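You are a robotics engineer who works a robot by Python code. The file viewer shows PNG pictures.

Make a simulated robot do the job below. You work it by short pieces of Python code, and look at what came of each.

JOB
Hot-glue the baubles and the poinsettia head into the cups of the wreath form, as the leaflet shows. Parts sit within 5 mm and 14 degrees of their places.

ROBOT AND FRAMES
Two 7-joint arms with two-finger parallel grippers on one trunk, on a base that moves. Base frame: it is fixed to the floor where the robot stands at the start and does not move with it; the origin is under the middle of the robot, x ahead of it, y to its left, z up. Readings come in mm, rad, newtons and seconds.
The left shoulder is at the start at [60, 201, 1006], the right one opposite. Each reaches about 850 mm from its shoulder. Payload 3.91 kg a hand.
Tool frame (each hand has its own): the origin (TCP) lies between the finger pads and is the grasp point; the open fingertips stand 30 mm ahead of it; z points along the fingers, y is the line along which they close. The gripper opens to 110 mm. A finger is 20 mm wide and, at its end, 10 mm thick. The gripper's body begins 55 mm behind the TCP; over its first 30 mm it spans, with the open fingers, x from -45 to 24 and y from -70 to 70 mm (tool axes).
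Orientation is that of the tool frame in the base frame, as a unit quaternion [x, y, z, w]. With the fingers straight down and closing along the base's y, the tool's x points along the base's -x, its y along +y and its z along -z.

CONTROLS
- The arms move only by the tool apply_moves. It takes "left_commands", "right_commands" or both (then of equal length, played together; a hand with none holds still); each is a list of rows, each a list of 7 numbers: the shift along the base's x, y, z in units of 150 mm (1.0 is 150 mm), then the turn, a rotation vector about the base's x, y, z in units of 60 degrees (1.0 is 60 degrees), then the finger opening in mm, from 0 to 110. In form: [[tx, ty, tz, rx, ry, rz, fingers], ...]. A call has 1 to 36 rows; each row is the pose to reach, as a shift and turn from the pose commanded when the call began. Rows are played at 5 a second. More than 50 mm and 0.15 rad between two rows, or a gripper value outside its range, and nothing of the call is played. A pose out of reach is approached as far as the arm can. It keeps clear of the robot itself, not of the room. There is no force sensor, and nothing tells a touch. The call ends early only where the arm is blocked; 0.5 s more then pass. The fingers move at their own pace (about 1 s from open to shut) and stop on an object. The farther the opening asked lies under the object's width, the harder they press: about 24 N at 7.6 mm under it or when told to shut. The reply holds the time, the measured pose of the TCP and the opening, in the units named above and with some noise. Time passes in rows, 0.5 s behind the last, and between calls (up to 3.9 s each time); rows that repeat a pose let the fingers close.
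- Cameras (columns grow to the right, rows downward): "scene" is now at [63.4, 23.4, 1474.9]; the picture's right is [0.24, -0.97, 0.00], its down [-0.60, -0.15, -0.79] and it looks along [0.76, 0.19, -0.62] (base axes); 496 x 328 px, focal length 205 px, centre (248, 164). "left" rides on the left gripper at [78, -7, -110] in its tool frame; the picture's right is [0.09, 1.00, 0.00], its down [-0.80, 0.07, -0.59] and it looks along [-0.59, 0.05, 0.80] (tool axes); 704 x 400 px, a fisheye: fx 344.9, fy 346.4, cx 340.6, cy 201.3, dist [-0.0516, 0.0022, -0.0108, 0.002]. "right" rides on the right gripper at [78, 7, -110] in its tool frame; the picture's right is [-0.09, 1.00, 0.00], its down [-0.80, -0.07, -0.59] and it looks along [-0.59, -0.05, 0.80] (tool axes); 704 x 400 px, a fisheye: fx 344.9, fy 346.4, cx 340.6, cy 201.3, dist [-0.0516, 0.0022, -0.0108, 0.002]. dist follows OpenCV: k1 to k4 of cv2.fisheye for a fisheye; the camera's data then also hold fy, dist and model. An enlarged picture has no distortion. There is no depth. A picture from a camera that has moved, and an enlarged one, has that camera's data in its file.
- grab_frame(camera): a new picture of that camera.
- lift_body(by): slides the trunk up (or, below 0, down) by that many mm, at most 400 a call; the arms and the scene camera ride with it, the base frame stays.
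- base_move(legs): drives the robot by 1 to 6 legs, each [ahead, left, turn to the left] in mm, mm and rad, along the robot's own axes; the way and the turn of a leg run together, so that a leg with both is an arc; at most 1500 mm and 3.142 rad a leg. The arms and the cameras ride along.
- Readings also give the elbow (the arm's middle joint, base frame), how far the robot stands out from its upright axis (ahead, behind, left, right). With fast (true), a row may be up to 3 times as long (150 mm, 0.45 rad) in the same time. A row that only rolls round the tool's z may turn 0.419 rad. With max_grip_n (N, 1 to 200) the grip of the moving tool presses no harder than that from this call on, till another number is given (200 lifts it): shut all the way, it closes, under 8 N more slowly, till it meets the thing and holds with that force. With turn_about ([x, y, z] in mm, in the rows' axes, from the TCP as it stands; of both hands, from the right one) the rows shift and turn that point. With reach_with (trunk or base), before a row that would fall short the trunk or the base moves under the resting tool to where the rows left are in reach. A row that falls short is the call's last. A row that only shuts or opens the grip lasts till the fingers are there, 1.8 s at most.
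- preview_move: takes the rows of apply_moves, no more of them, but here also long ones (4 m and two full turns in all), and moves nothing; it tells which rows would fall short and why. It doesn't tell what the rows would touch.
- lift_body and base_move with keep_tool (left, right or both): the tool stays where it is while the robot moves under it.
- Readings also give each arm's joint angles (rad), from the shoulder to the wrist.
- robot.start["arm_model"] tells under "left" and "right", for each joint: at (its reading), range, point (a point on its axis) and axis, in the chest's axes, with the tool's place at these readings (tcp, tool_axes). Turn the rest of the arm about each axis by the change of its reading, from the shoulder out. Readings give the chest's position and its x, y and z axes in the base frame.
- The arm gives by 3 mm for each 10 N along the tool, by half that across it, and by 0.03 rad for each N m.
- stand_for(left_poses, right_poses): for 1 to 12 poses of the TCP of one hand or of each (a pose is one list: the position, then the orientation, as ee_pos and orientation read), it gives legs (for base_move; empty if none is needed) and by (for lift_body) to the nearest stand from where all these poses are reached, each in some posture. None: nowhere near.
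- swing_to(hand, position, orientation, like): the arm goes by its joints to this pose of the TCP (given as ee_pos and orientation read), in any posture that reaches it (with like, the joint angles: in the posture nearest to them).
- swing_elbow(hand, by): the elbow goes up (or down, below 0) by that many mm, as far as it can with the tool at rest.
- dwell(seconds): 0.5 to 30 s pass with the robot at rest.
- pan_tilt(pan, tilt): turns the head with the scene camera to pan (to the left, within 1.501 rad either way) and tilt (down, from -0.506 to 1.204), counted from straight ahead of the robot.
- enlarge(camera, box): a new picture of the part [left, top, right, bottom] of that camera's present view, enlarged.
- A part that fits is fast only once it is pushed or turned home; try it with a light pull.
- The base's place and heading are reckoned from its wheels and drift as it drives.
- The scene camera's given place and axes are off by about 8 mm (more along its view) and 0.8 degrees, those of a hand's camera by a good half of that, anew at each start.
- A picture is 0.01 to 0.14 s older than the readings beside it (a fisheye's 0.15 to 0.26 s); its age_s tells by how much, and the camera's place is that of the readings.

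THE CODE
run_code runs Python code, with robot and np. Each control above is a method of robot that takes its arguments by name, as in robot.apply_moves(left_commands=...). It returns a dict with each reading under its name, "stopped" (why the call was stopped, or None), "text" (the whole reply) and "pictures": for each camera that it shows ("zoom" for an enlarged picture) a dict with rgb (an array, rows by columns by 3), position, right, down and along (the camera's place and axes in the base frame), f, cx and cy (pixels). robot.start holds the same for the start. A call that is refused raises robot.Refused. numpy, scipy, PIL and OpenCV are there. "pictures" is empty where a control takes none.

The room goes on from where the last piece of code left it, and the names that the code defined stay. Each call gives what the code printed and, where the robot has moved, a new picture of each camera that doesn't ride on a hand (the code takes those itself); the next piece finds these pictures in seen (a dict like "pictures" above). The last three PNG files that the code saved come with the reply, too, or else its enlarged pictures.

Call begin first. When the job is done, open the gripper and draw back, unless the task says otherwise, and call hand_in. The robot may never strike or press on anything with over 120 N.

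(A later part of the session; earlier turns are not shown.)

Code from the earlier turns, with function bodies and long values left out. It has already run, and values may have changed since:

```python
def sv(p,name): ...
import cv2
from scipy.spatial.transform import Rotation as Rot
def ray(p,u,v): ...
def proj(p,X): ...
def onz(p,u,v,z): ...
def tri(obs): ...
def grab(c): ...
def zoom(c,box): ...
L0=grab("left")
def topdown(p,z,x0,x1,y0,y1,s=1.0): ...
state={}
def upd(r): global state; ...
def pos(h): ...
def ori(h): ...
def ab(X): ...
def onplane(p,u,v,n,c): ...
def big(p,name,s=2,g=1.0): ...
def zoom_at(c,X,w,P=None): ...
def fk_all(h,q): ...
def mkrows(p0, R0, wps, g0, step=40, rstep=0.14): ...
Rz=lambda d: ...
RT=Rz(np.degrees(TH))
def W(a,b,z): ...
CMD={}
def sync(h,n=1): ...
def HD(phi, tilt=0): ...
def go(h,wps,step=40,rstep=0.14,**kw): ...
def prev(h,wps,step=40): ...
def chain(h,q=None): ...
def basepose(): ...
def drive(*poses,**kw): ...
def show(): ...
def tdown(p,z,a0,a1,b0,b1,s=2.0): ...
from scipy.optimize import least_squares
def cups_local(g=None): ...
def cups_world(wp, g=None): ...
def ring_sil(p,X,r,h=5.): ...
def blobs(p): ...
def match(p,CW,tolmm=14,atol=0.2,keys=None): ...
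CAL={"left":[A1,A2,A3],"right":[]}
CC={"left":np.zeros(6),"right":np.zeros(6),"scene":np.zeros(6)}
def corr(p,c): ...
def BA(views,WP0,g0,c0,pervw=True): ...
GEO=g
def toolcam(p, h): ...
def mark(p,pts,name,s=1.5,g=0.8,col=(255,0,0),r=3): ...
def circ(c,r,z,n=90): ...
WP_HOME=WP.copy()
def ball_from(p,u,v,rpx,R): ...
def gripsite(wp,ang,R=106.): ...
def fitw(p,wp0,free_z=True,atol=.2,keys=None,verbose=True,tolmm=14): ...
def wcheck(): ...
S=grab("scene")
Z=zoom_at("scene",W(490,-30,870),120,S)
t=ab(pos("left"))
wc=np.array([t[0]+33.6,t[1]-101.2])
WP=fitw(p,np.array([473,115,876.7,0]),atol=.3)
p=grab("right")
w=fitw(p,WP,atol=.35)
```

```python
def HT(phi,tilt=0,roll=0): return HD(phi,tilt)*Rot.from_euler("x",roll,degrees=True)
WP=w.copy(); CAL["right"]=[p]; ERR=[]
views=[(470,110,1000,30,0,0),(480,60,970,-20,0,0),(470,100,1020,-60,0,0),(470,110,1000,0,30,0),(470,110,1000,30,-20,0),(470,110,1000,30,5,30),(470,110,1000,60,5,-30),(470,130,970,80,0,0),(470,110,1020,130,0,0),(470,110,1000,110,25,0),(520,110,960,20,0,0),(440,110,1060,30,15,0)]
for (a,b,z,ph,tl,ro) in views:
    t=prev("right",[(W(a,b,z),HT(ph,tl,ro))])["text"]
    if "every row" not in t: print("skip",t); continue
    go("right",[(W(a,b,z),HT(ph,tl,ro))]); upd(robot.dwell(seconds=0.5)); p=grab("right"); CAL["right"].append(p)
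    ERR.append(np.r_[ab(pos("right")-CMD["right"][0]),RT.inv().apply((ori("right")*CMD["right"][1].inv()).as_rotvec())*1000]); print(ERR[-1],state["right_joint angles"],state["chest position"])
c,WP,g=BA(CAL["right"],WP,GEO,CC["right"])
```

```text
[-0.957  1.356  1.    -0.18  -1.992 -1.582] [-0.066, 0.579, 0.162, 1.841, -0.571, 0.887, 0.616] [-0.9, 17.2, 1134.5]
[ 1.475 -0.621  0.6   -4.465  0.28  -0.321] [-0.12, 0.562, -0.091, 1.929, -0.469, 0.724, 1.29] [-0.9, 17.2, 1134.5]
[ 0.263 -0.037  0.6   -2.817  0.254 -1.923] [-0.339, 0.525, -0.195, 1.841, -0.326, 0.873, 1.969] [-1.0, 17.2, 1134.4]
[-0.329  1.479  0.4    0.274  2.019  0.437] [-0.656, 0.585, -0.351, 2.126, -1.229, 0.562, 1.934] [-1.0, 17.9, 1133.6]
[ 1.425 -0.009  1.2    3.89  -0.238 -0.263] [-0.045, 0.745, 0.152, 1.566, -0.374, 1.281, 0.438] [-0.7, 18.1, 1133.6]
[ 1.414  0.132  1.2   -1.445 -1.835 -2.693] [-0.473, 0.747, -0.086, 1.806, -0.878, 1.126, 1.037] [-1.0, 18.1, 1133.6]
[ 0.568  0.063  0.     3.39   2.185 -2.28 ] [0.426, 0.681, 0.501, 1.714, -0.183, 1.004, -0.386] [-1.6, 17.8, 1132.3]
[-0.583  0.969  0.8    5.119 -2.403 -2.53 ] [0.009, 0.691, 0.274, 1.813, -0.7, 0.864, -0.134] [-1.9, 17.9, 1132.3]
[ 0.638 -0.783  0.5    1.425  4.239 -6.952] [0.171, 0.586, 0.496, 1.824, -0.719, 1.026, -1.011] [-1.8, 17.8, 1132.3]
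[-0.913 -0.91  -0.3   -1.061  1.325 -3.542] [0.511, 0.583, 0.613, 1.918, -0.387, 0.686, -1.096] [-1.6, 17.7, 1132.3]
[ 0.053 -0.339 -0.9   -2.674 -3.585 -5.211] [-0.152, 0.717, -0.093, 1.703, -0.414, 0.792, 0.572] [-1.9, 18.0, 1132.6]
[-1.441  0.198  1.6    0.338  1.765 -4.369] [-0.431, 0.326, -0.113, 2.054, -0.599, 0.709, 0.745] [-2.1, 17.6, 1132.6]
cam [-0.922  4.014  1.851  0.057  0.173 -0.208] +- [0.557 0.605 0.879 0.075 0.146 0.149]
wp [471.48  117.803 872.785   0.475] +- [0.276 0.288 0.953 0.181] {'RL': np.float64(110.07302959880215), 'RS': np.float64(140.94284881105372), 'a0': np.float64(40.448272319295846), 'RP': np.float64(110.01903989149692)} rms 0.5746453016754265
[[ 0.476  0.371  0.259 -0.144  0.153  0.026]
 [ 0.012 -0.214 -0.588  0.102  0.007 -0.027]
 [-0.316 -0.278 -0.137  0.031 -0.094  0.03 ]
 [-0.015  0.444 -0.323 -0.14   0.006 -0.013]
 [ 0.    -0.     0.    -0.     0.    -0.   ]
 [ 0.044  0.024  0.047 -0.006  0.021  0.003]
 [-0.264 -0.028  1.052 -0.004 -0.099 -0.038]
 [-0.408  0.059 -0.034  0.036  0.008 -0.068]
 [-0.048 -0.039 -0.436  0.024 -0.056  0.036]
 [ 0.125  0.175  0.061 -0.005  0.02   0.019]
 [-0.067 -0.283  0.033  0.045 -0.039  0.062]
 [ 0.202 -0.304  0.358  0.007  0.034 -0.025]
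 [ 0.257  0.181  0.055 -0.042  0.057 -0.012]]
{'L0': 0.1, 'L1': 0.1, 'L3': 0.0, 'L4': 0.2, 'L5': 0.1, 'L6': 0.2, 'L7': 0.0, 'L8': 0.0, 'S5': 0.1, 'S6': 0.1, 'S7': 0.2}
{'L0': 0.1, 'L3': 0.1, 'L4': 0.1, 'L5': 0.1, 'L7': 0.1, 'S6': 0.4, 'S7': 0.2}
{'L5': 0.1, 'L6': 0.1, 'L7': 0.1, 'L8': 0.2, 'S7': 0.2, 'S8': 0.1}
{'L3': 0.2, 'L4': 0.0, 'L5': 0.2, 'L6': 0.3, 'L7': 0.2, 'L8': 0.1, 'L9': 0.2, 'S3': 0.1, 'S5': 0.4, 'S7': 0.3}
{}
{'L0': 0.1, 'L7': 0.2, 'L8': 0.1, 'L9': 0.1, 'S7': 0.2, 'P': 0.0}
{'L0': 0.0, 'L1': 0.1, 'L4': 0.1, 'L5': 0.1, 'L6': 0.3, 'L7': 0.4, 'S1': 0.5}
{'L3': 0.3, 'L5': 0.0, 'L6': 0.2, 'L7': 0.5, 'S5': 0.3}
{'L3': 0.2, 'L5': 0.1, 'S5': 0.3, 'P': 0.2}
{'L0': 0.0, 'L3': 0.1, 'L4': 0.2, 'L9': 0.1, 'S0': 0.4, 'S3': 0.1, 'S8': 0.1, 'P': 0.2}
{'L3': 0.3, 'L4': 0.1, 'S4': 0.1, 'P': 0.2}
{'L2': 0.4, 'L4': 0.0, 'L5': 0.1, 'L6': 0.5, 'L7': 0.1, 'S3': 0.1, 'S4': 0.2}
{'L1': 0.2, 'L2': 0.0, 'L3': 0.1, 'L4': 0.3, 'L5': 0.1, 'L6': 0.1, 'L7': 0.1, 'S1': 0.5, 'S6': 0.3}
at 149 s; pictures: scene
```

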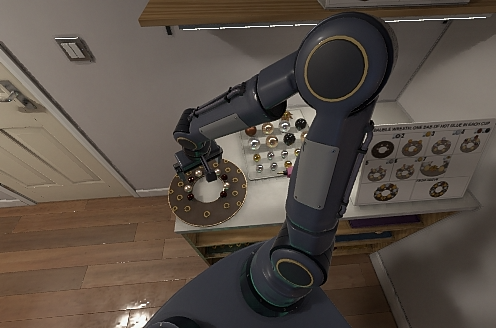

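```python
CC["right"]=c; GEO=dict(RL=110.,RS=141.,a0=40.5,RP=110.)
RO={"L":10.6,"S":8.6,"P":10.6}; RH=5.5
def match(p,CW,tolmm=8,atol=0.2,keys=None):
    res={}; H,Wd=p["rgb"].shape[:2]; fish=p.get("model")=="fisheye"
    for k,X in CW.items():
        if keys is not None and k not in keys: continue
        d=X-p["position"]
        if d@p["along"]<0.45*np.linalg.norm(d): continue
        c,A,hull=ring_sil(p,X,RO[k[0]],RH); sc=p["f"]/np.linalg.norm(d); m=int((RO[k[0]]+tolmm+3)*sc*(1 if fish else 1.3))+2
        if not(0<c[0]<Wd and 0<c[1]<H): continue
        x0,y0=max(0,int(c[0])-m),max(0,int(c[1])-m); a=p["rgb"][y0:int(c[1])+m,x0:int(c[0])+m].astype(np.float32)
        up=max(1,int(np.ceil(7/sc)))
        if up>1: a=cv2.resize(a,None,fx=up,fy=up,interpolation=cv2.INTER_CUBIC)
        a=cv2.GaussianBlur(a,(0,0),1.2)
        y=0.9*a[...,1]-a[...,2]; top=np.percentile(y,98.5); bg=np.percentile(y,45)
        if top-bg<18: continue
        mk=((y>bg+0.42*(top-bg))&(a[...,1]>0.62*a[...,0])).astype(np.uint8)
        ks=max(3,int(sc*up*1.0)//2*2+1); mk=cv2.morphologyEx(mk,cv2.MORPH_OPEN,cv2.getStructuringElement(cv2.MORPH_ELLIPSE,(ks,ks)))
        cs,_=cv2.findContours(mk,cv2.RETR_EXTERNAL,cv2.CHAIN_APPROX_NONE); best=None
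        for cn in cs:
            if len(cn)<30: continue
            x,yv,w,h=cv2.boundingRect(cn)
            if x<=1 or yv<=1 or x+w>=mk.shape[1]-1 or yv+h>=mk.shape[0]-1: continue
            hl=cv2.convexHull(cn); M=cv2.moments(hl)
            if M["m00"]<50: continue
            uv=(np.array([M["m10"],M["m01"]])/M["m00"]+.5)/up-.5+[x0,y0]; ar=M["m00"]/up**2/A
            dd=np.linalg.norm(uv-c)/sc
            # shape check against predicted outline
            pts=(hl[:,0,:]+.5)/up-.5+[x0,y0]; pts=(pts-uv)/np.sqrt(ar)+c
            dev=max(abs(cv2.pointPolygonTest(hull,(float(q[0]),float(q[1])),True)) for q in pts)/sc
            if dd<tolmm and abs(ar-1)<atol and cv2.contourArea(cn)/M["m00"]>0.93 and dev<(0.9 if fish else 0.6) and (best is None or dd<best[0]): best=(dd,uv-(c-proj(p,X)),ar)
        if best: res[k]=(best[1],best[2])
    return res
for p in CAL["right"][:6]: print({k:round(v[1],2) for k,v in match(corr(p,CC["right"]),cups_world(WP)).items()})
def BA2(views,WP0,c0,zfix=None):
    obs=[match(corr(p,c0),cups_world(WP0),atol=.22) for p in views]; n=len(views)
    def f(x):
        c,wp=x[:6],x[6:10]; CW=cups_world(wp); R=[]
        for i,(p,o) in enumerate(zip(views,obs)):
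            e=x[10+6*i:16+6*i]; q=corr(p,c+e)
            for k,(uv,_) in o.items(): R+=list((proj(q,CW[k])-uv)/0.2)
            R+=list(e[:3]/0.4)+list(e[3:]/0.08)
        R+=list(c[:3]/5)+list(c[3:]/0.5)
        if zfix: R.append((wp[2]-zfix)/0.5)
        return np.array(R)
    s=least_squares(f,np.r_[c0,WP0,np.zeros(6*n)],loss="soft_l1"); cov=np.sqrt(np.diag(np.linalg.inv(s.jac.T@s.jac)))
    print([len(o) for o in obs]); print("cam",s.x[:6],"+-",cov[:6]); print("wp",s.x[6:10],"+-",cov[6:10],"rms",np.sqrt(np.mean(s.fun**2)),"perview sd",s.x[10:].reshape(-1,6).std(0))
    return s.x[:6],s.x[6:10]
CC["right"],WP=BA2(CAL["right"],WP,CC["right"])
BA2(CAL["left"],WP_HOME,CC["left"]); cl,wl=BA2(CAL["left"],WP_HOME,CC["left"],zfix=873)
```

```text
{'L0': 1.01, 'L1': 0.99, 'L2': 0.98, 'L3': 1.01, 'L4': 1.0, 'L5': 1.0, 'L6': 1.0, 'L7': 1.01, 'L8': 1.01, 'S7': 1.01}
{'L0': 0.96, 'L1': 0.92, 'L2': 0.9, 'L3': 0.93, 'L4': 0.92, 'L5': 0.93, 'L7': 0.96, 'S0': 0.94, 'S7': 0.93}
{'L2': 0.89, 'L5': 0.9, 'L6': 0.92, 'L7': 0.94, 'L8': 0.93, 'S8': 0.91}
{'L3': 0.95, 'L4': 0.94, 'L6': 0.94, 'L7': 0.97, 'L8': 0.95, 'L9': 0.97, 'S3': 0.92, 'S7': 0.93}
{'L7': 0.92}
{'L0': 0.97, 'L7': 0.96, 'L8': 0.97, 'L9': 0.97, 'S7': 0.93, 'P': 0.97}
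[10, 9, 6, 8, 1, 6, 4, 8, 6, 9, 5, 7, 7]
cam [-1.189  3.869  2.376  0.052  0.269 -0.232] +- [0.415 0.507 0.559 0.052 0.123 0.14 ]
wp [471.272 117.984 871.954   0.536] +- [0.241 0.249 0.71  0.172] rms 0.7287541941154946 perview sd [0.289 0.331 0.341 0.069 0.064 0.037]
[6, 12, 10, 13, 8, 10, 3, 5]
cam [-3.206 -0.157  2.816 -0.703  0.147  0.034] +- [0.61  1.135 1.217 0.065 0.165 0.164]
wp [ 724.244 -612.349  876.049    0.157] +- [0.718 0.446 1.626 0.226] rms 0.6234388108482896 perview sd [0.402 0.263 0.37  0.061 0.082 0.034]
[6, 12, 10, 13, 8, 10, 3, 5]
cam [-3.522 -2.015  4.819 -0.705  0.143  0.027] +- [0.588 0.55  0.549 0.063 0.163 0.162]
wp [ 723.958 -612.667  873.268    0.162] +- [0.693 0.421 0.574 0.224] rms 0.6389223120645876 perview sd [0.39  0.23  0.47  0.063 0.079 0.034]
at 149 s; pictures: none, as the robot has not moved
```

```python
CC["left"]=cl; WP_HOME=wl; WP[2]=872.5
CC["right"],WP=BA2(CAL["right"],WP,CC["right"],zfix=872.5)
def cam(h): return corr(grab(h),CC[h])
def cz(h,box): return corr(zoom(h,box),CC[h])
def czat(h,X,w,P=None):
    P=P or cam(h); u,v=proj(P,X); l=int(round(np.clip(u-w/2,0,704-w))); t=int(round(np.clip(v-w/2,0,400-w))); return cz(h,[l,t,l+w,t+w])
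def settle(s=0.5): upd(robot.dwell(seconds=s))
go("right",[(W(450,0,1090),HD(0,0)),(W(440,-230,1090),HD(0,0))]); settle(); show()
P=cam("right"); GA=czat("right",W(430,-240,950),260,P); big(P,"a.png",1.5); big(GA,"b.png",1.5,0.8)
```

```text
[10, 9, 6, 8, 1, 6, 4, 9, 6, 9, 5, 7, 7]
cam [-1.259  4.08   2.091  0.045  0.285 -0.231] +- [0.415 0.381 0.381 0.052 0.123 0.139]
wp [471.279 117.985 872.323   0.542] +- [0.239 0.25  0.435 0.171] rms 0.7488340819549194 perview sd [0.271 0.338 0.351 0.07  0.065 0.039]
left sh,el,wr,tcp [(-41, 216, 1133), (-166, 152, 1441), (-113, 447, 1354), (-112, 448, 1149)] q [0.606, -0.529, -0.332, 2.087, -0.386, 1.286, -0.508] grip 107.9
right sh,el,wr,tcp [(163, -130, 1133), (168, -258, 1446), (439, -230, 1295), (439, -230, 1090)] q [0.037, -0.178, -0.574, 2.058, -0.44, 1.066, 0.105] grip 110.2
base [10.475 14.98  30.403] chest z 1133.3 t 152.5
at 153 s; pictures: scene, a.png, b.png
```

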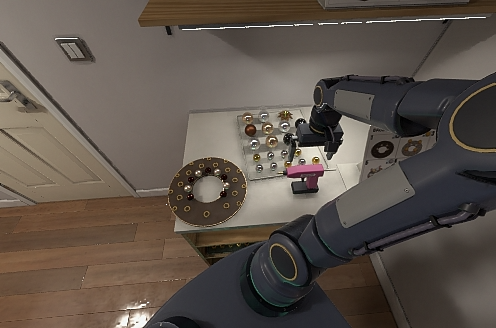

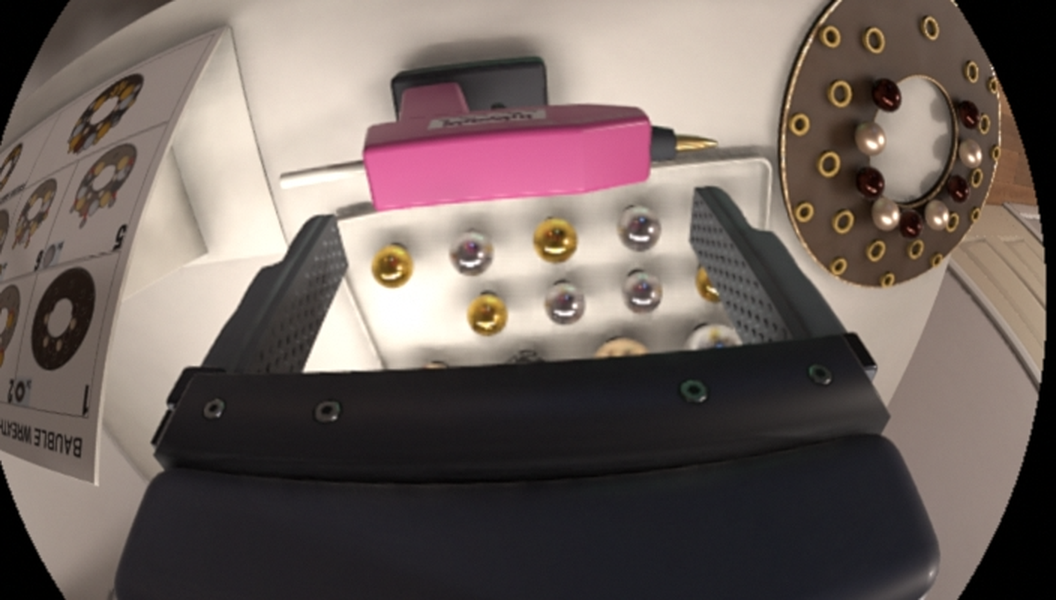

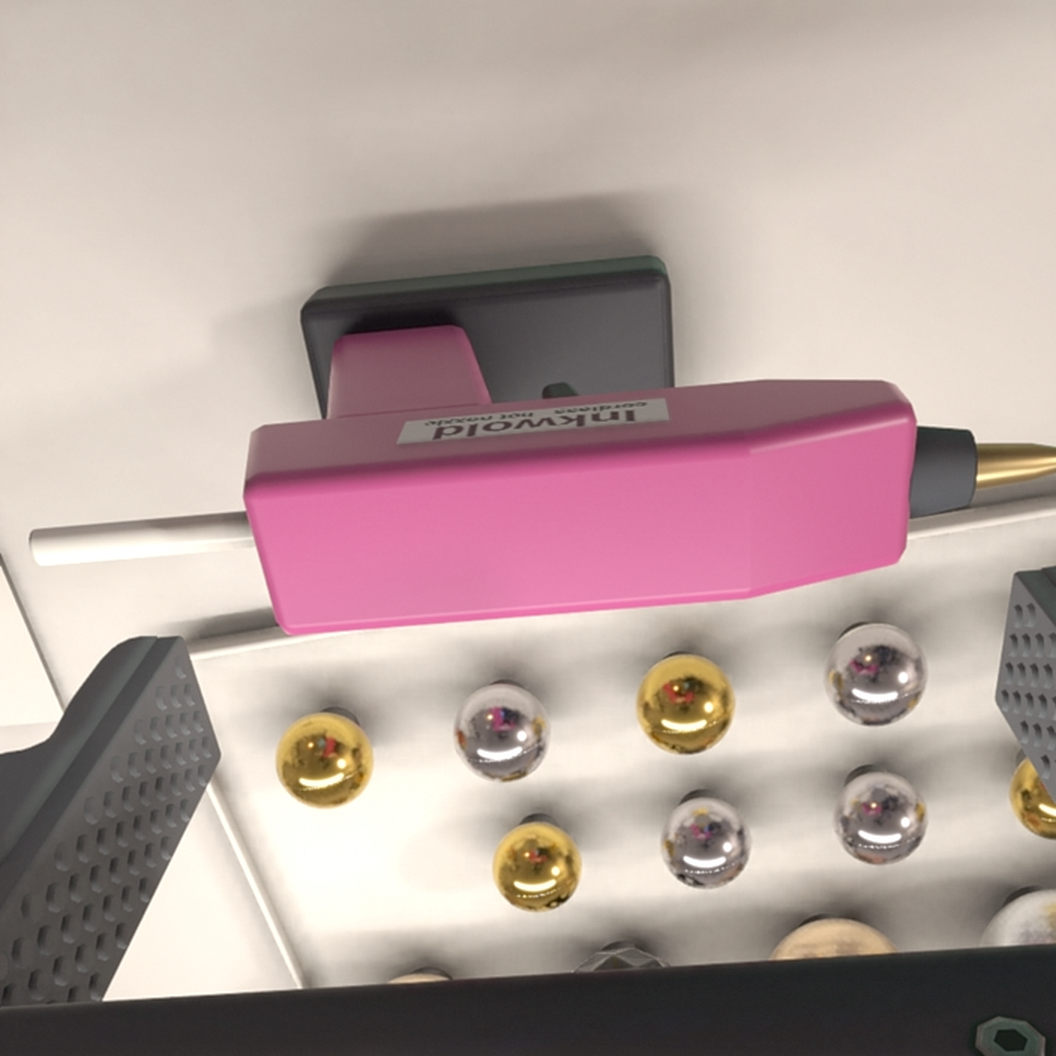

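```python
go("right",[(W(600,-220,1050),HD(0,10))]); settle(); TA=cam("right"); big(TA,"a.png",1.5); show()
go("right",[(W(620,-80,1020),HD(-60,10))]); settle(); TB=cam("right"); big(TB,"b.png",1.5)
go("right",[(W(590,-40,975),HD(-75,35))]); settle(); TC=cam("right"); TCz=czat("right",W(550,-90,880),110,TC); big(TCz,"c.png",1.3); show()
```

```text
left sh,el,wr,tcp [(-40, 216, 1133), (-165, 152, 1441), (-112, 447, 1354), (-111, 448, 1149)] q [0.606, -0.529, -0.332, 2.087, -0.386, 1.286, -0.508] grip 107.9
right sh,el,wr,tcp [(163, -130, 1133), (309, -190, 1432), (563, -222, 1253), (599, -222, 1051)] q [0.155, 0.291, -0.602, 1.71, -0.086, 0.782, -0.147] grip 110.2
base [10.475 14.98  30.403] chest z 1133.3 t 155.1
left sh,el,wr,tcp [(-39, 216, 1133), (-164, 153, 1441), (-111, 447, 1354), (-110, 448, 1149)] q [0.606, -0.529, -0.332, 2.089, -0.386, 1.285, -0.508] grip 107.9
right sh,el,wr,tcp [(165, -130, 1133), (318, 90, 1338), (560, 71, 1143), (590, -41, 975)] q [-0.625, 1.098, -1.098, 1.637, -0.044, 0.852, 1.766] grip 110.2
base [10.475 14.98  30.403] chest z 1133.5 t 160.1
at 160 s; pictures: scene, a.png, b.png, c.png
```

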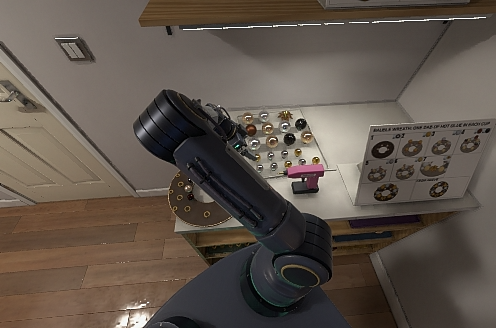

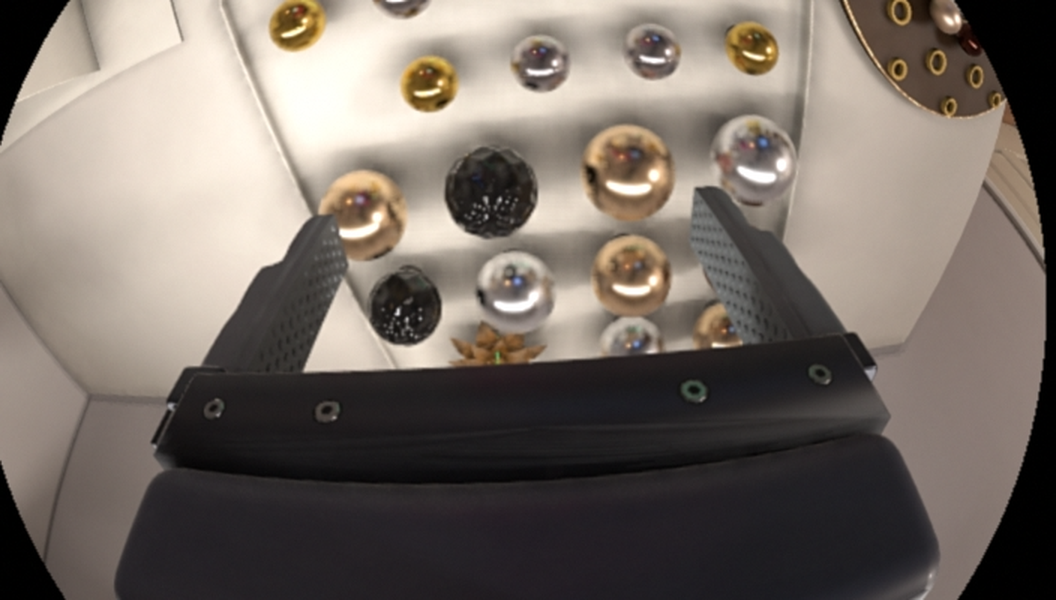

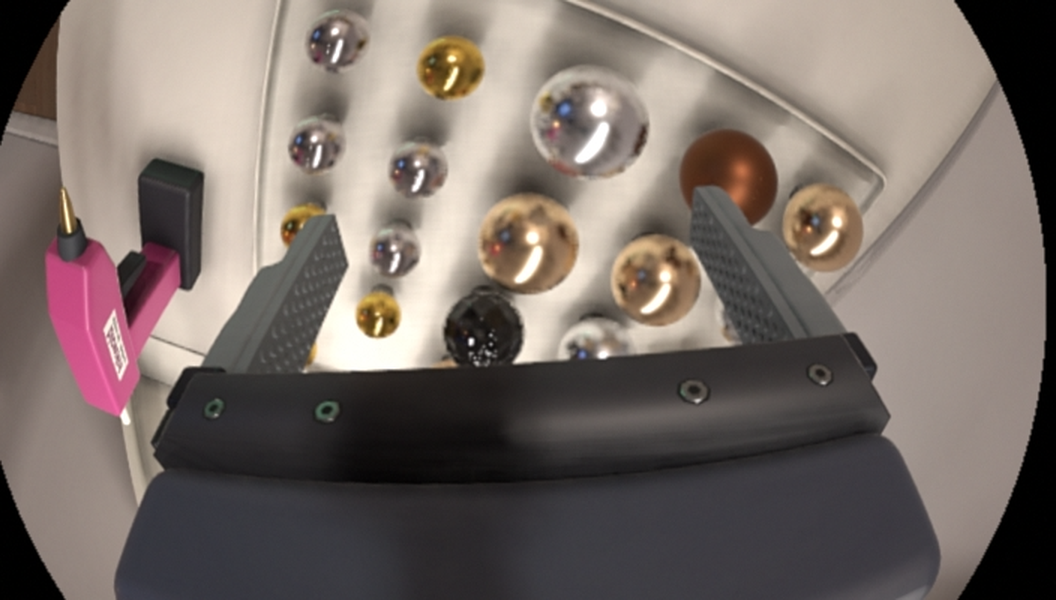

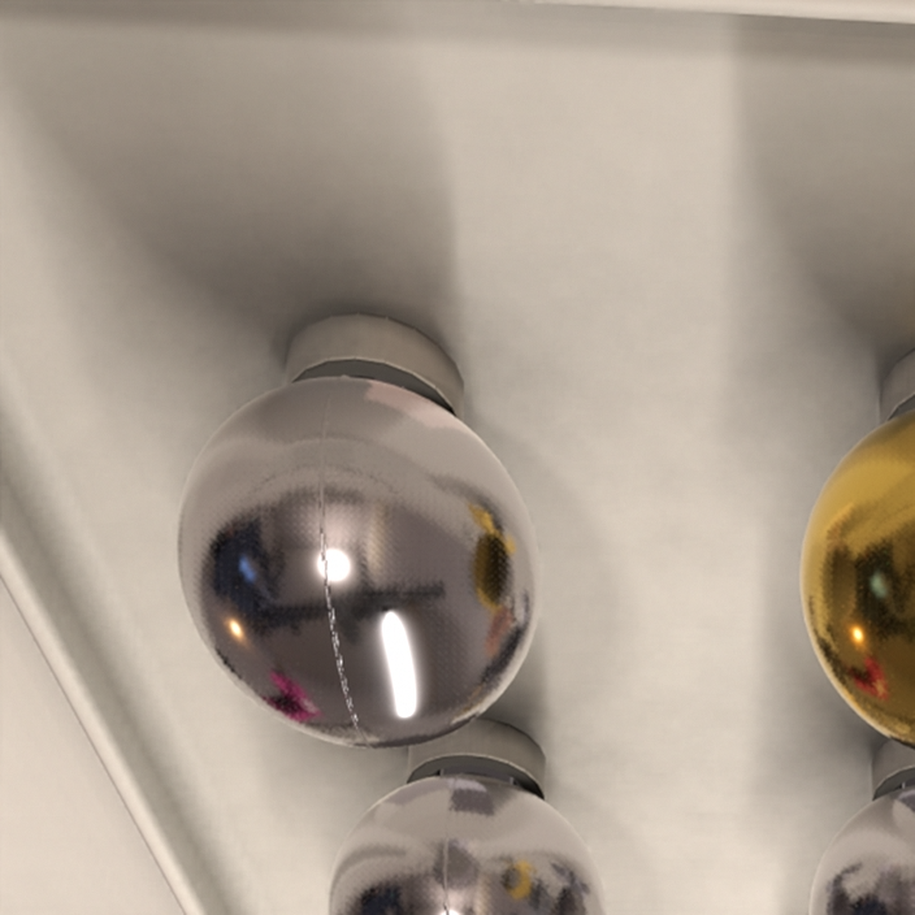

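```python
def sphere_edges(p,X,R,srch=4.,n=120,mask=None):
    o=np.array(p["position"]); d=X-o; D=np.linalg.norm(d); d=d/D
    e1=np.cross(d,p["down"]); e1/=np.linalg.norm(e1); e2=np.cross(d,e1)
    al=np.arcsin(R/D); sc=p["f"]/D; m=int(max(9,2*srch*sc*2))|1; da=np.linspace(-srch,srch,m)/D
    t=np.linspace(0,2*np.pi,n,endpoint=False); u=np.cos(t)[:,None]*e1+np.sin(t)[:,None]*e2
    dirs=np.cos(al+da)[None,:,None]*d+np.sin(al+da)[None,:,None]*u[:,None,:]
    uv=proj(p,o+dirs*100).astype(np.float32); im=cv2.GaussianBlur(p["rgb"].astype(np.float32),(0,0),0.7 if p.get("model") else 1.2)
    s=cv2.remap(im,uv[...,0],uv[...,1],cv2.INTER_CUBIC); H,Wd=im.shape[:2]
    ok=(uv[...,0]>1)&(uv[...,0]<Wd-2)&(uv[...,1]>1)&(uv[...,1]<H-2)
    g=np.linalg.norm(np.gradient(s,axis=1),axis=2)*ok/(2*srch/(m-1))  # per mm
    return dirs,g,uv
def fit_sphere(p,X0,R,zfix=None,srch=4.,freeR=False,sel=None,iters=2):
    X=np.array(X0,float); o=np.array(p["position"])
    for it in range(iters):
        dirs,g,uv=sphere_edges(p,X,R,srch); C=[];Wt=[];I=[]
        for i in range(len(g)):
            gi=g[i]; pk=[j for j in range(1,len(gi)-1) if gi[j]>=gi[j-1] and gi[j]>gi[j+1] and gi[j]>max(4,0.15*gi.max())]
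            for j in sorted(pk,key=lambda j:-gi[j])[:4]:
                den=gi[j-1]-2*gi[j]+gi[j+1]; f=0.5*(gi[j-1]-gi[j+1])/den if den<0 else 0
                dd=dirs[i,j]+f*(dirs[i,j+1]-dirs[i,j-1])/2
                if sel is None or sel(dd): C.append(dd/np.linalg.norm(dd)); Wt.append(min(gi[j],25)); I.append(i)
        C=np.array(C); Wt=np.array(Wt); I=np.array(I); rng=np.random.default_rng(0); best=None
        D0=np.linalg.norm(X-o); tol=0.2 if not p.get("model") else 0.35
        def res(Xc,Rc,Cc=C):
            d=Xc-o; D=np.linalg.norm(d); return (np.arccos(np.clip(Cc@d/D,-1,1))-np.arcsin(Rc/D))*D
        for _ in range(600):
            k=rng.choice(len(C),3,replace=False)
            try: nrm=np.linalg.solve(C[k],np.ones(3))
            except: continue
            ca=1/np.linalg.norm(nrm)
            if not 0<ca<1: continue
            d=nrm*ca; Xc=o+d*R/np.sqrt(1-ca*ca)
            if abs(np.linalg.norm(Xc-o)/D0-1)>(0.12 if freeR else 0.035) or np.linalg.norm(np.cross(X-o,d))>srch: continue
            inl=np.abs(res(Xc,R))<tol; sc=Wt[inl].sum()**0.5*len(set(I[inl]))
            if best is None or sc>best[0]: best=(sc,Xc)
        if best is None: return X,R,0
        Xc=best[1]
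        for _ in range(3):
            inl=np.abs(res(Xc,R))<tol*1.3
            Xc=least_squares(lambda x:res(x,R,C[inl]),Xc).x
        X=Xc; q=len(set(I[inl]))/len(g); srch=2.
    Rr=R
    if zfix is not None:
        s=(zfix-o[2])/(X[2]-o[2]); Rr=R*s; X=o+(X-o)*s
    return X,Rr,q
pts={"gA":(("TA",629,171),("TB",528,243)),"sA":(("TA",754,160),("TB",590,121)),"kA":(("TA",491,191),("TB",483,330)),"gC":(("TA",631,274),("TB",657,279)),
"sg1":(("TA",752,48),("TB",450,68)),"ss3":(("TA",653,51),("TB",418,169)),"ss4":(("TA",541,63),("TB",395,251)),"sg2":(("TA",429,84),("TB",378,314))}
V={"TA":TA,"TB":TB,"TC":TC}
for k,o in pts.items():
    X,e=tri([(V[n],u/1.5-.17,v/1.5-.17) for n,u,v in o]); R=25 if len(k)==2 else 15
    print(k,ab(X),e,[(fit_sphere(V[n],X,R,zfix=X[2],freeR=True)[1:]) for n,_,_ in o])
```

```text
gA [ 669.163 -158.202  896.321] [1.506 1.506] [(np.float64(27.708633099937856), 0.7333333333333333), (np.float64(28.126729963540946), 0.8)]
sA [662.117 -78.258 895.753] [1.132 1.132] [(np.float64(25.90780294629549), 0.4583333333333333), (np.float64(28.078132159027234), 0.8416666666666667)]
kA [ 677.409 -238.682  894.685] [0.738 0.738] [(np.float64(27.20129207939771), 0.6666666666666666), (np.float64(26.635925646238366), 0.5083333333333333)]
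gC [ 754.596 -150.59   894.143] [1.867 1.867] [(np.float64(28.226882380183632), 0.6916666666666667), (np.float64(25.66258256749196), 0.4583333333333333)]
sg1 [592.877 -85.512 884.36 ] [1.137 1.137] [(np.float64(15.630856835240493), 0.875), (np.float64(15.26997531933328), 0.8083333333333333)]
ss3 [ 598.536 -144.901  884.871] [1.434 1.434] [(np.float64(15.697640478919613), 0.9083333333333333), (np.float64(15.452348114096022), 0.6833333333333333)]
ss4 [ 604.479 -205.16   884.431] [1.461 1.461] [(np.float64(15.591439691190292), 0.8583333333333333), (np.float64(16.477516503380212), 0.5666666666666667)]
sg2 [ 610.177 -265.475  883.859] [0.916 0.916] [(np.float64(15.506950628987783), 0.8333333333333334), (np.float64(15.490136645368336), 0.8416666666666667)]
at 160 s; pictures: none, as the robot has not moved
```

```python
MS={"left":[],"right":[]}
def sampleM():
    for h in ["left","right"]:
        q=toolcam(grab(h),h); MS[h].append(np.r_[q["position"],Rot.from_matrix(np.array([q["right"],q["down"],q["along"]]).T).as_rotvec()])
TRAY={"sA":(662,-78),"gA":(669.3,-158.2),"kA":(677.3,-238.7),"gB":(685,-319),"cu":(747,-70),"gC":(754.6,-150.6),"sB":(762,-231),"kB":(770,-311),"gD":(832,-62),"sC":(840,-143),
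"sg1":(593,-85.5),"ss3":(598.5,-145),"ss4":(604.5,-205),"sg2":(610,-265.5),"ss1":(533,-91),"ss2":(539,-151),"sg3":(545,-211),"ss5":(551,-271),"sg4":(557,-331)}
go("right",[(W(620,-80,1020),HD(-30,10))]); sampleM()
go("right",[(W(669,-158,1010),HD(5.4),70)]); sampleM(); settle(); sampleM()
X0=W(669.3,-158.2,895.5); Z1=czat("right",X0,130); print(fit_sphere(Z1,X0,27.5,zfix=895.5,freeR=True))
go("right",[(W(669,-158,965),HD(5.4))]); sampleM(); settle(); sampleM()
Z2=czat("right",X0,160); X,R,q=fit_sphere(Z2,X0,27.5,zfix=895.5,freeR=True); print(ab(X),R,q)
def drawsph(p,X,R,name,s=1.2):
    o=np.array(p["position"]); d=X-o; D=np.linalg.norm(d); d/=D; e1=np.cross(d,p["down"]); e1/=np.linalg.norm(e1); e2=np.cross(d,e1); al=np.arcsin(R/D)
    return mark(p,[o+100*(np.cos(al)*d+np.sin(al)*(np.cos(t)*e1+np.sin(t)*e2)) for t in np.linspace(0,6.283,40,endpoint=False)],name,s,1.0,r=1)
drawsph(Z2,X,R,"a.png")
for h in MS: print(np.array(MS[h]))
show()
```

```text
(array([612.883, 311.752, 895.5  ]), np.float64(28.12370700182112), 0.8916666666666667)
[ 669.422 -157.727  895.5  ] 28.32299149467348 0.9333333333333333
[[  77.471   -7.649 -110.095   -0.514   -0.469    1.429]
 [  77.47    -7.438 -110.118   -0.513   -0.471    1.428]
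 [  77.47    -7.438 -110.118   -0.513   -0.471    1.428]
 [  78.177   -8.127 -111.22    -0.513   -0.471    1.428]
 [  78.178   -8.228 -111.32    -0.513   -0.471    1.428]]
[[  79.066    5.639 -110.962   -0.484   -0.528    1.594]
 [  79.29     5.414 -109.2     -0.481   -0.527    1.597]
 [  79.22     5.342 -109.2     -0.481   -0.527    1.597]
 [  79.059    6.484 -109.549   -0.482   -0.527    1.596]
 [  79.145    5.837 -108.9     -0.482   -0.526    1.596]]
left sh,el,wr,tcp [(-39, 215, 1134), (-164, 152, 1441), (-111, 446, 1354), (-110, 447, 1149)] q [0.606, -0.529, -0.332, 2.089, -0.386, 1.285, -0.508] grip 107.9
right sh,el,wr,tcp [(164, -131, 1133), (418, -151, 1356), (668, -158, 1170), (668, -158, 965)] q [0.281, 0.696, -0.415, 1.36, -0.035, 0.932, -0.124] grip 69.9
base [10.475 14.98  30.403] chest z 1133.6 t 166.1
at 166 s; pictures: scene, a.png
```

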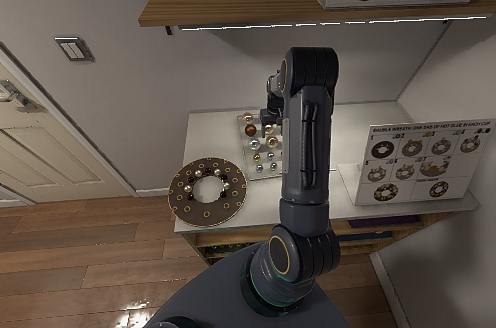

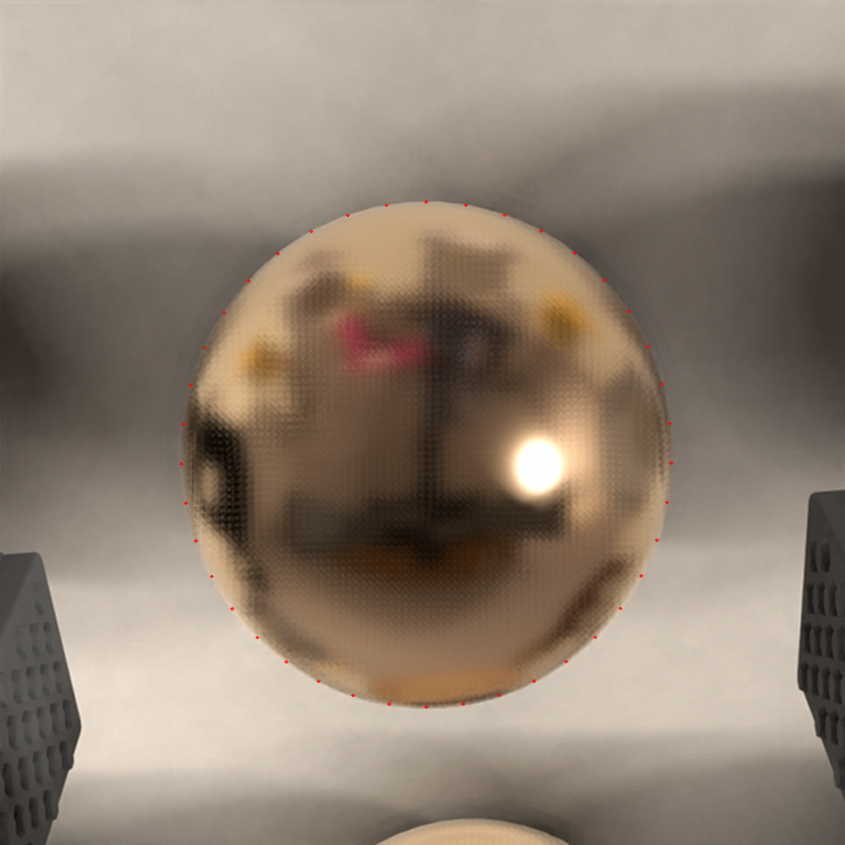

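```python
MNT={}
for h,sg in [("left",-1),("right",1)]:
    rv=np.array(MS[h])[:,3:].mean(0); MNT[h]=(np.array([78.,7*sg,-110]),Rot.from_rotvec(rv)); print(MNT[h][1].as_matrix().T)
def astool(p,h):
    # raw picture -> same picture with corrected camera expressed in tool frame
    q=dict(p); q["position"]=MNT[h][0].copy(); q["right"],q["down"],q["along"]=MNT[h][1].as_matrix().T
    return corr(q,CC[h])
def tz(h,Xt,w):
    P=astool(dict(rgb=None,**FISH),h); u,v=proj(P,Xt); l=int(round(np.clip(u-w/2,0,704-w))); t=int(round(np.clip(v-w/2,0,400-w)))
    z=zoom(h,[l,t,l+w,t+w]); return astool(z,h),corr(z,CC[h])
FISH={k:L0[k] for k in ["f","fy","cx","cy","dist","model"]}
def totool(h,X): return CMD[h][1].inv().apply(np.array(X)-CMD[h][0])
def fromtool(h,Xt): return CMD[h][1].apply(Xt)+CMD[h][0]
for z in [945,928]:
    go("right",[(W(669,-158,z),None)],step=10); settle()
    Zt,Zw=tz("right",totool("right",X0),210); X,R,q=fit_sphere(Zt,totool("right",X0),27.5,freeR=True); print("tool",X,q,"world by cmd",ab(fromtool("right",X)),"meas err",ab(pos("right")-CMD["right"][0]))
a=drawsph(Zt,X,R,None); Zt2=dict(Zt); 
mark(Zt,[[x,y*35,30] for x in (10,-10) for y in (1,-1)],"a.png",1.3,0.7)
```

```text
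[[ 0.088  0.996  0.   ]
 [-0.801  0.071 -0.594]
 [-0.592  0.052  0.805]]
[[-0.087  0.996  0.001]
 [-0.801 -0.07  -0.595]
 [-0.593 -0.052  0.804]]
tool [ 0.601  0.945 43.986] 0.8666666666666667 world by cmd [ 668.313 -157.116  901.014] meas err [0.245 0.316 0.1  ]
tool [ 0.569  1.145 27.809] 0.9083333333333333 world by cmd [ 668.326 -156.914  900.191] meas err [-0.314 -0.652  0.3  ]
at 169 s; pictures: scene, a.png
```

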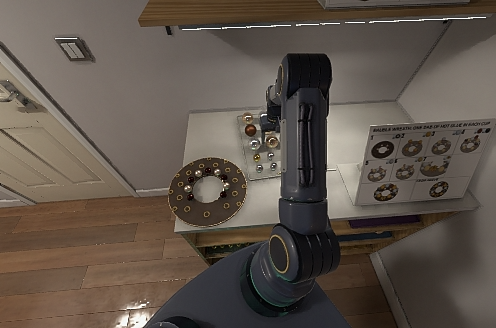

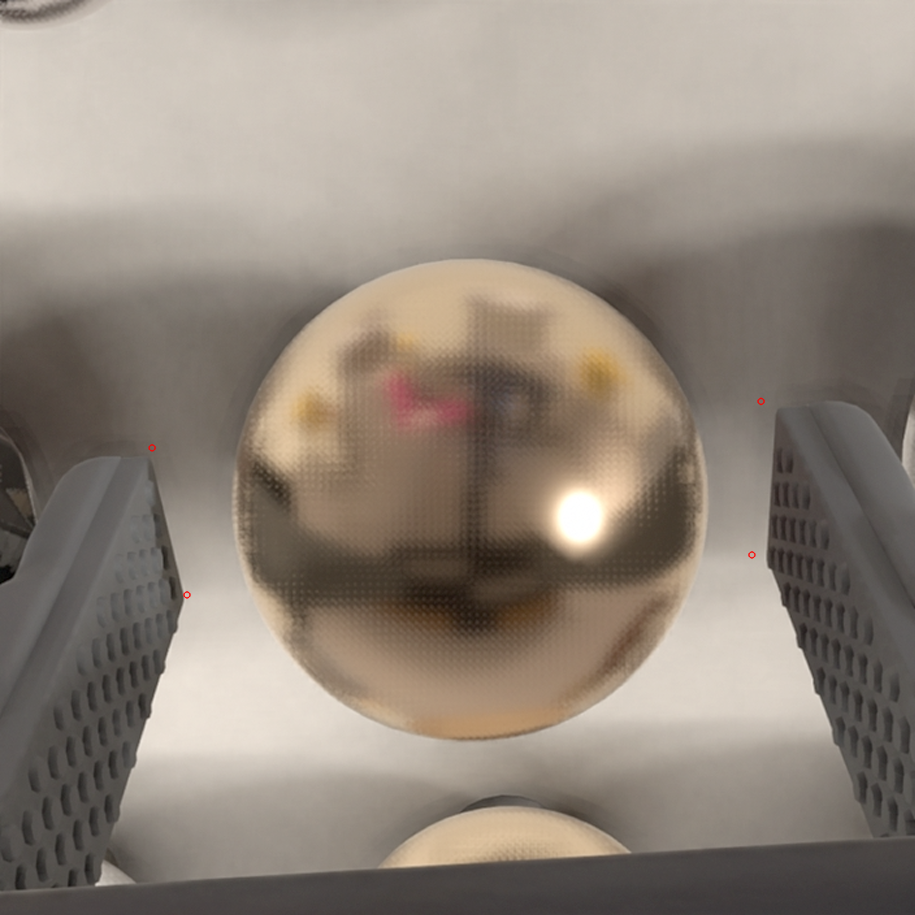

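```python
MNT["right"]=(np.array([79.15,6.1,-109.6]),MNT["right"][1])
def balltool(R,Xt,w=None,h="right",**kw):
    Zt,Zw=tz(h,Xt,w or (190 if R>20 else 118)); X,_,q=fit_sphere(Zt,Xt,R,freeR=True,**kw); return X,q,Zt
def nudge(h,dt,**kw):  # shift by tool-frame vector
    return go(h,[(CMD[h][0]+CMD[h][1].apply(dt),None)],**kw)
X,q,Zt=balltool(27.5,np.array([1.7,0,28.])); print(X,q)
nudge("right",X-[0,0,25]); X,q,Zt=balltool(27.5,np.array([0,0,25.])); print(X,q)
go("right",[(None,None,62,2)]); go("right",[(None,None,45,2)],max_grip_n=10); settle(); print(state["right_grip_width"])
X,q,Zt=balltool(27.5,np.array([0,0,25.])); print("closed",X,q)
nudge("right",[0,0,-12],step=4); X,q,Zt=balltool(27.5,np.array([0,0,25.])); print("lift",X,q,state["right_grip_width"])
nudge("right",[0,0,-70],step=25); X,q,Zt=balltool(27.5,np.array([0,0,25.])); print("lift",X,q,state["right_grip_width"])
drawsph(Zt,X,27.5,"a.png"); big(grab("right"),"b.png",1.5)
```

```text
[ 1.693  0.225 28.211] 0.9083333333333333
[ 0.778  1.013 25.343] 0.95
54.8
closed [ 0.44  -0.025 24.789] 0.9583333333333334
lift [ 0.411 -0.008 24.819] 0.9166666666666666 54.8
lift [ 0.485 -0.035 24.549] 0.975 54.8
at 174 s; pictures: scene, a.png, b.png
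```

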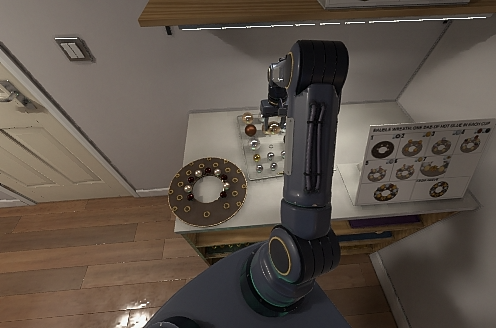

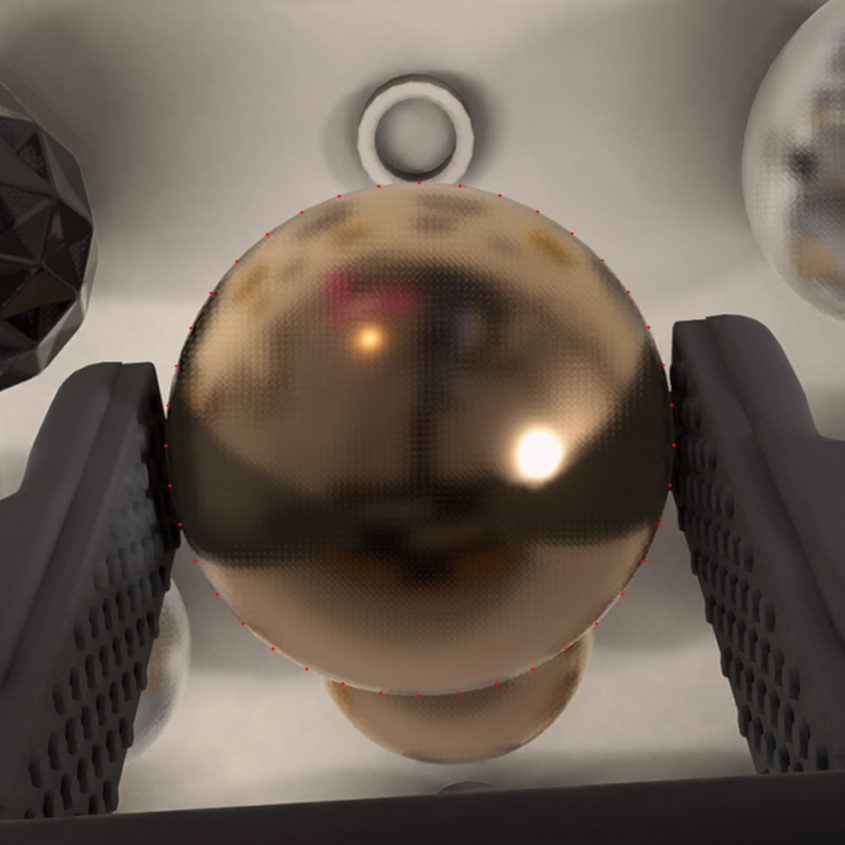

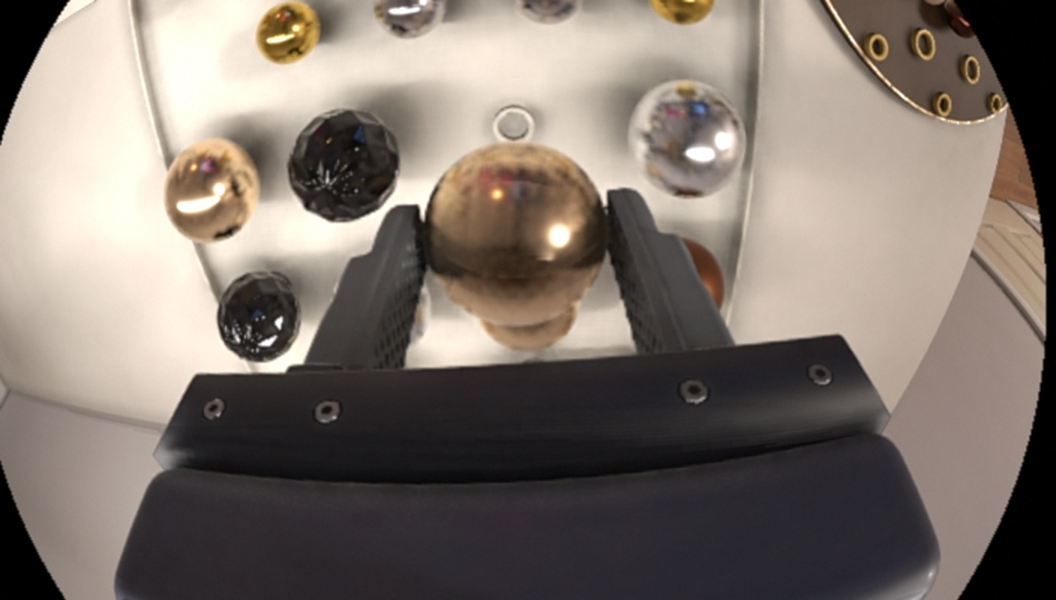

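```python
BT=X.copy()
CWd=cups_world(WP); print(ab(CWd["L0"]))
go("right",[(CWd["L0"]+[0,0,130],HD(49.5))])
print(prev("left",[(W(200,450,1100),HD(-30,20)),(W(335,355,930),HD(-72,45))])["text"])
go("left",[(W(200,450,1100),HD(-30,20)),(W(335,355,930),HD(-72,45))]); 
go("right",[(CWd["L0"]+[0,0,90],None)]); settle(); show()
P=cam("left"); big(P,"a.png",1.5); Z=czat("left",CWd["L0"]+[0,0,35],120,P); big(Z,"b.png",1.4,0.8); big(grab("right"),"c.png",1.5)
```

```text
[386.962 188.629 872.323]
every row is in reach
left sh,el,wr,tcp [(-39, 218, 1133), (97, 465, 1319), (291, 492, 1076), (336, 354, 931)] q [0.284, 0.846, 0.127, 1.686, 0.368, 0.887, -2.22] grip 107.9
right sh,el,wr,tcp [(165, -128, 1133), (315, 0, 1407), (386, 188, 1168), (386, 188, 963)] q [-0.576, 0.757, -0.185, 1.864, -0.295, 0.698, 0.346] grip 54.8
base [10.475 14.98  30.403] chest z 1133.5 t 183.7
at 184 s; pictures: scene, a.png, b.png, c.png
```

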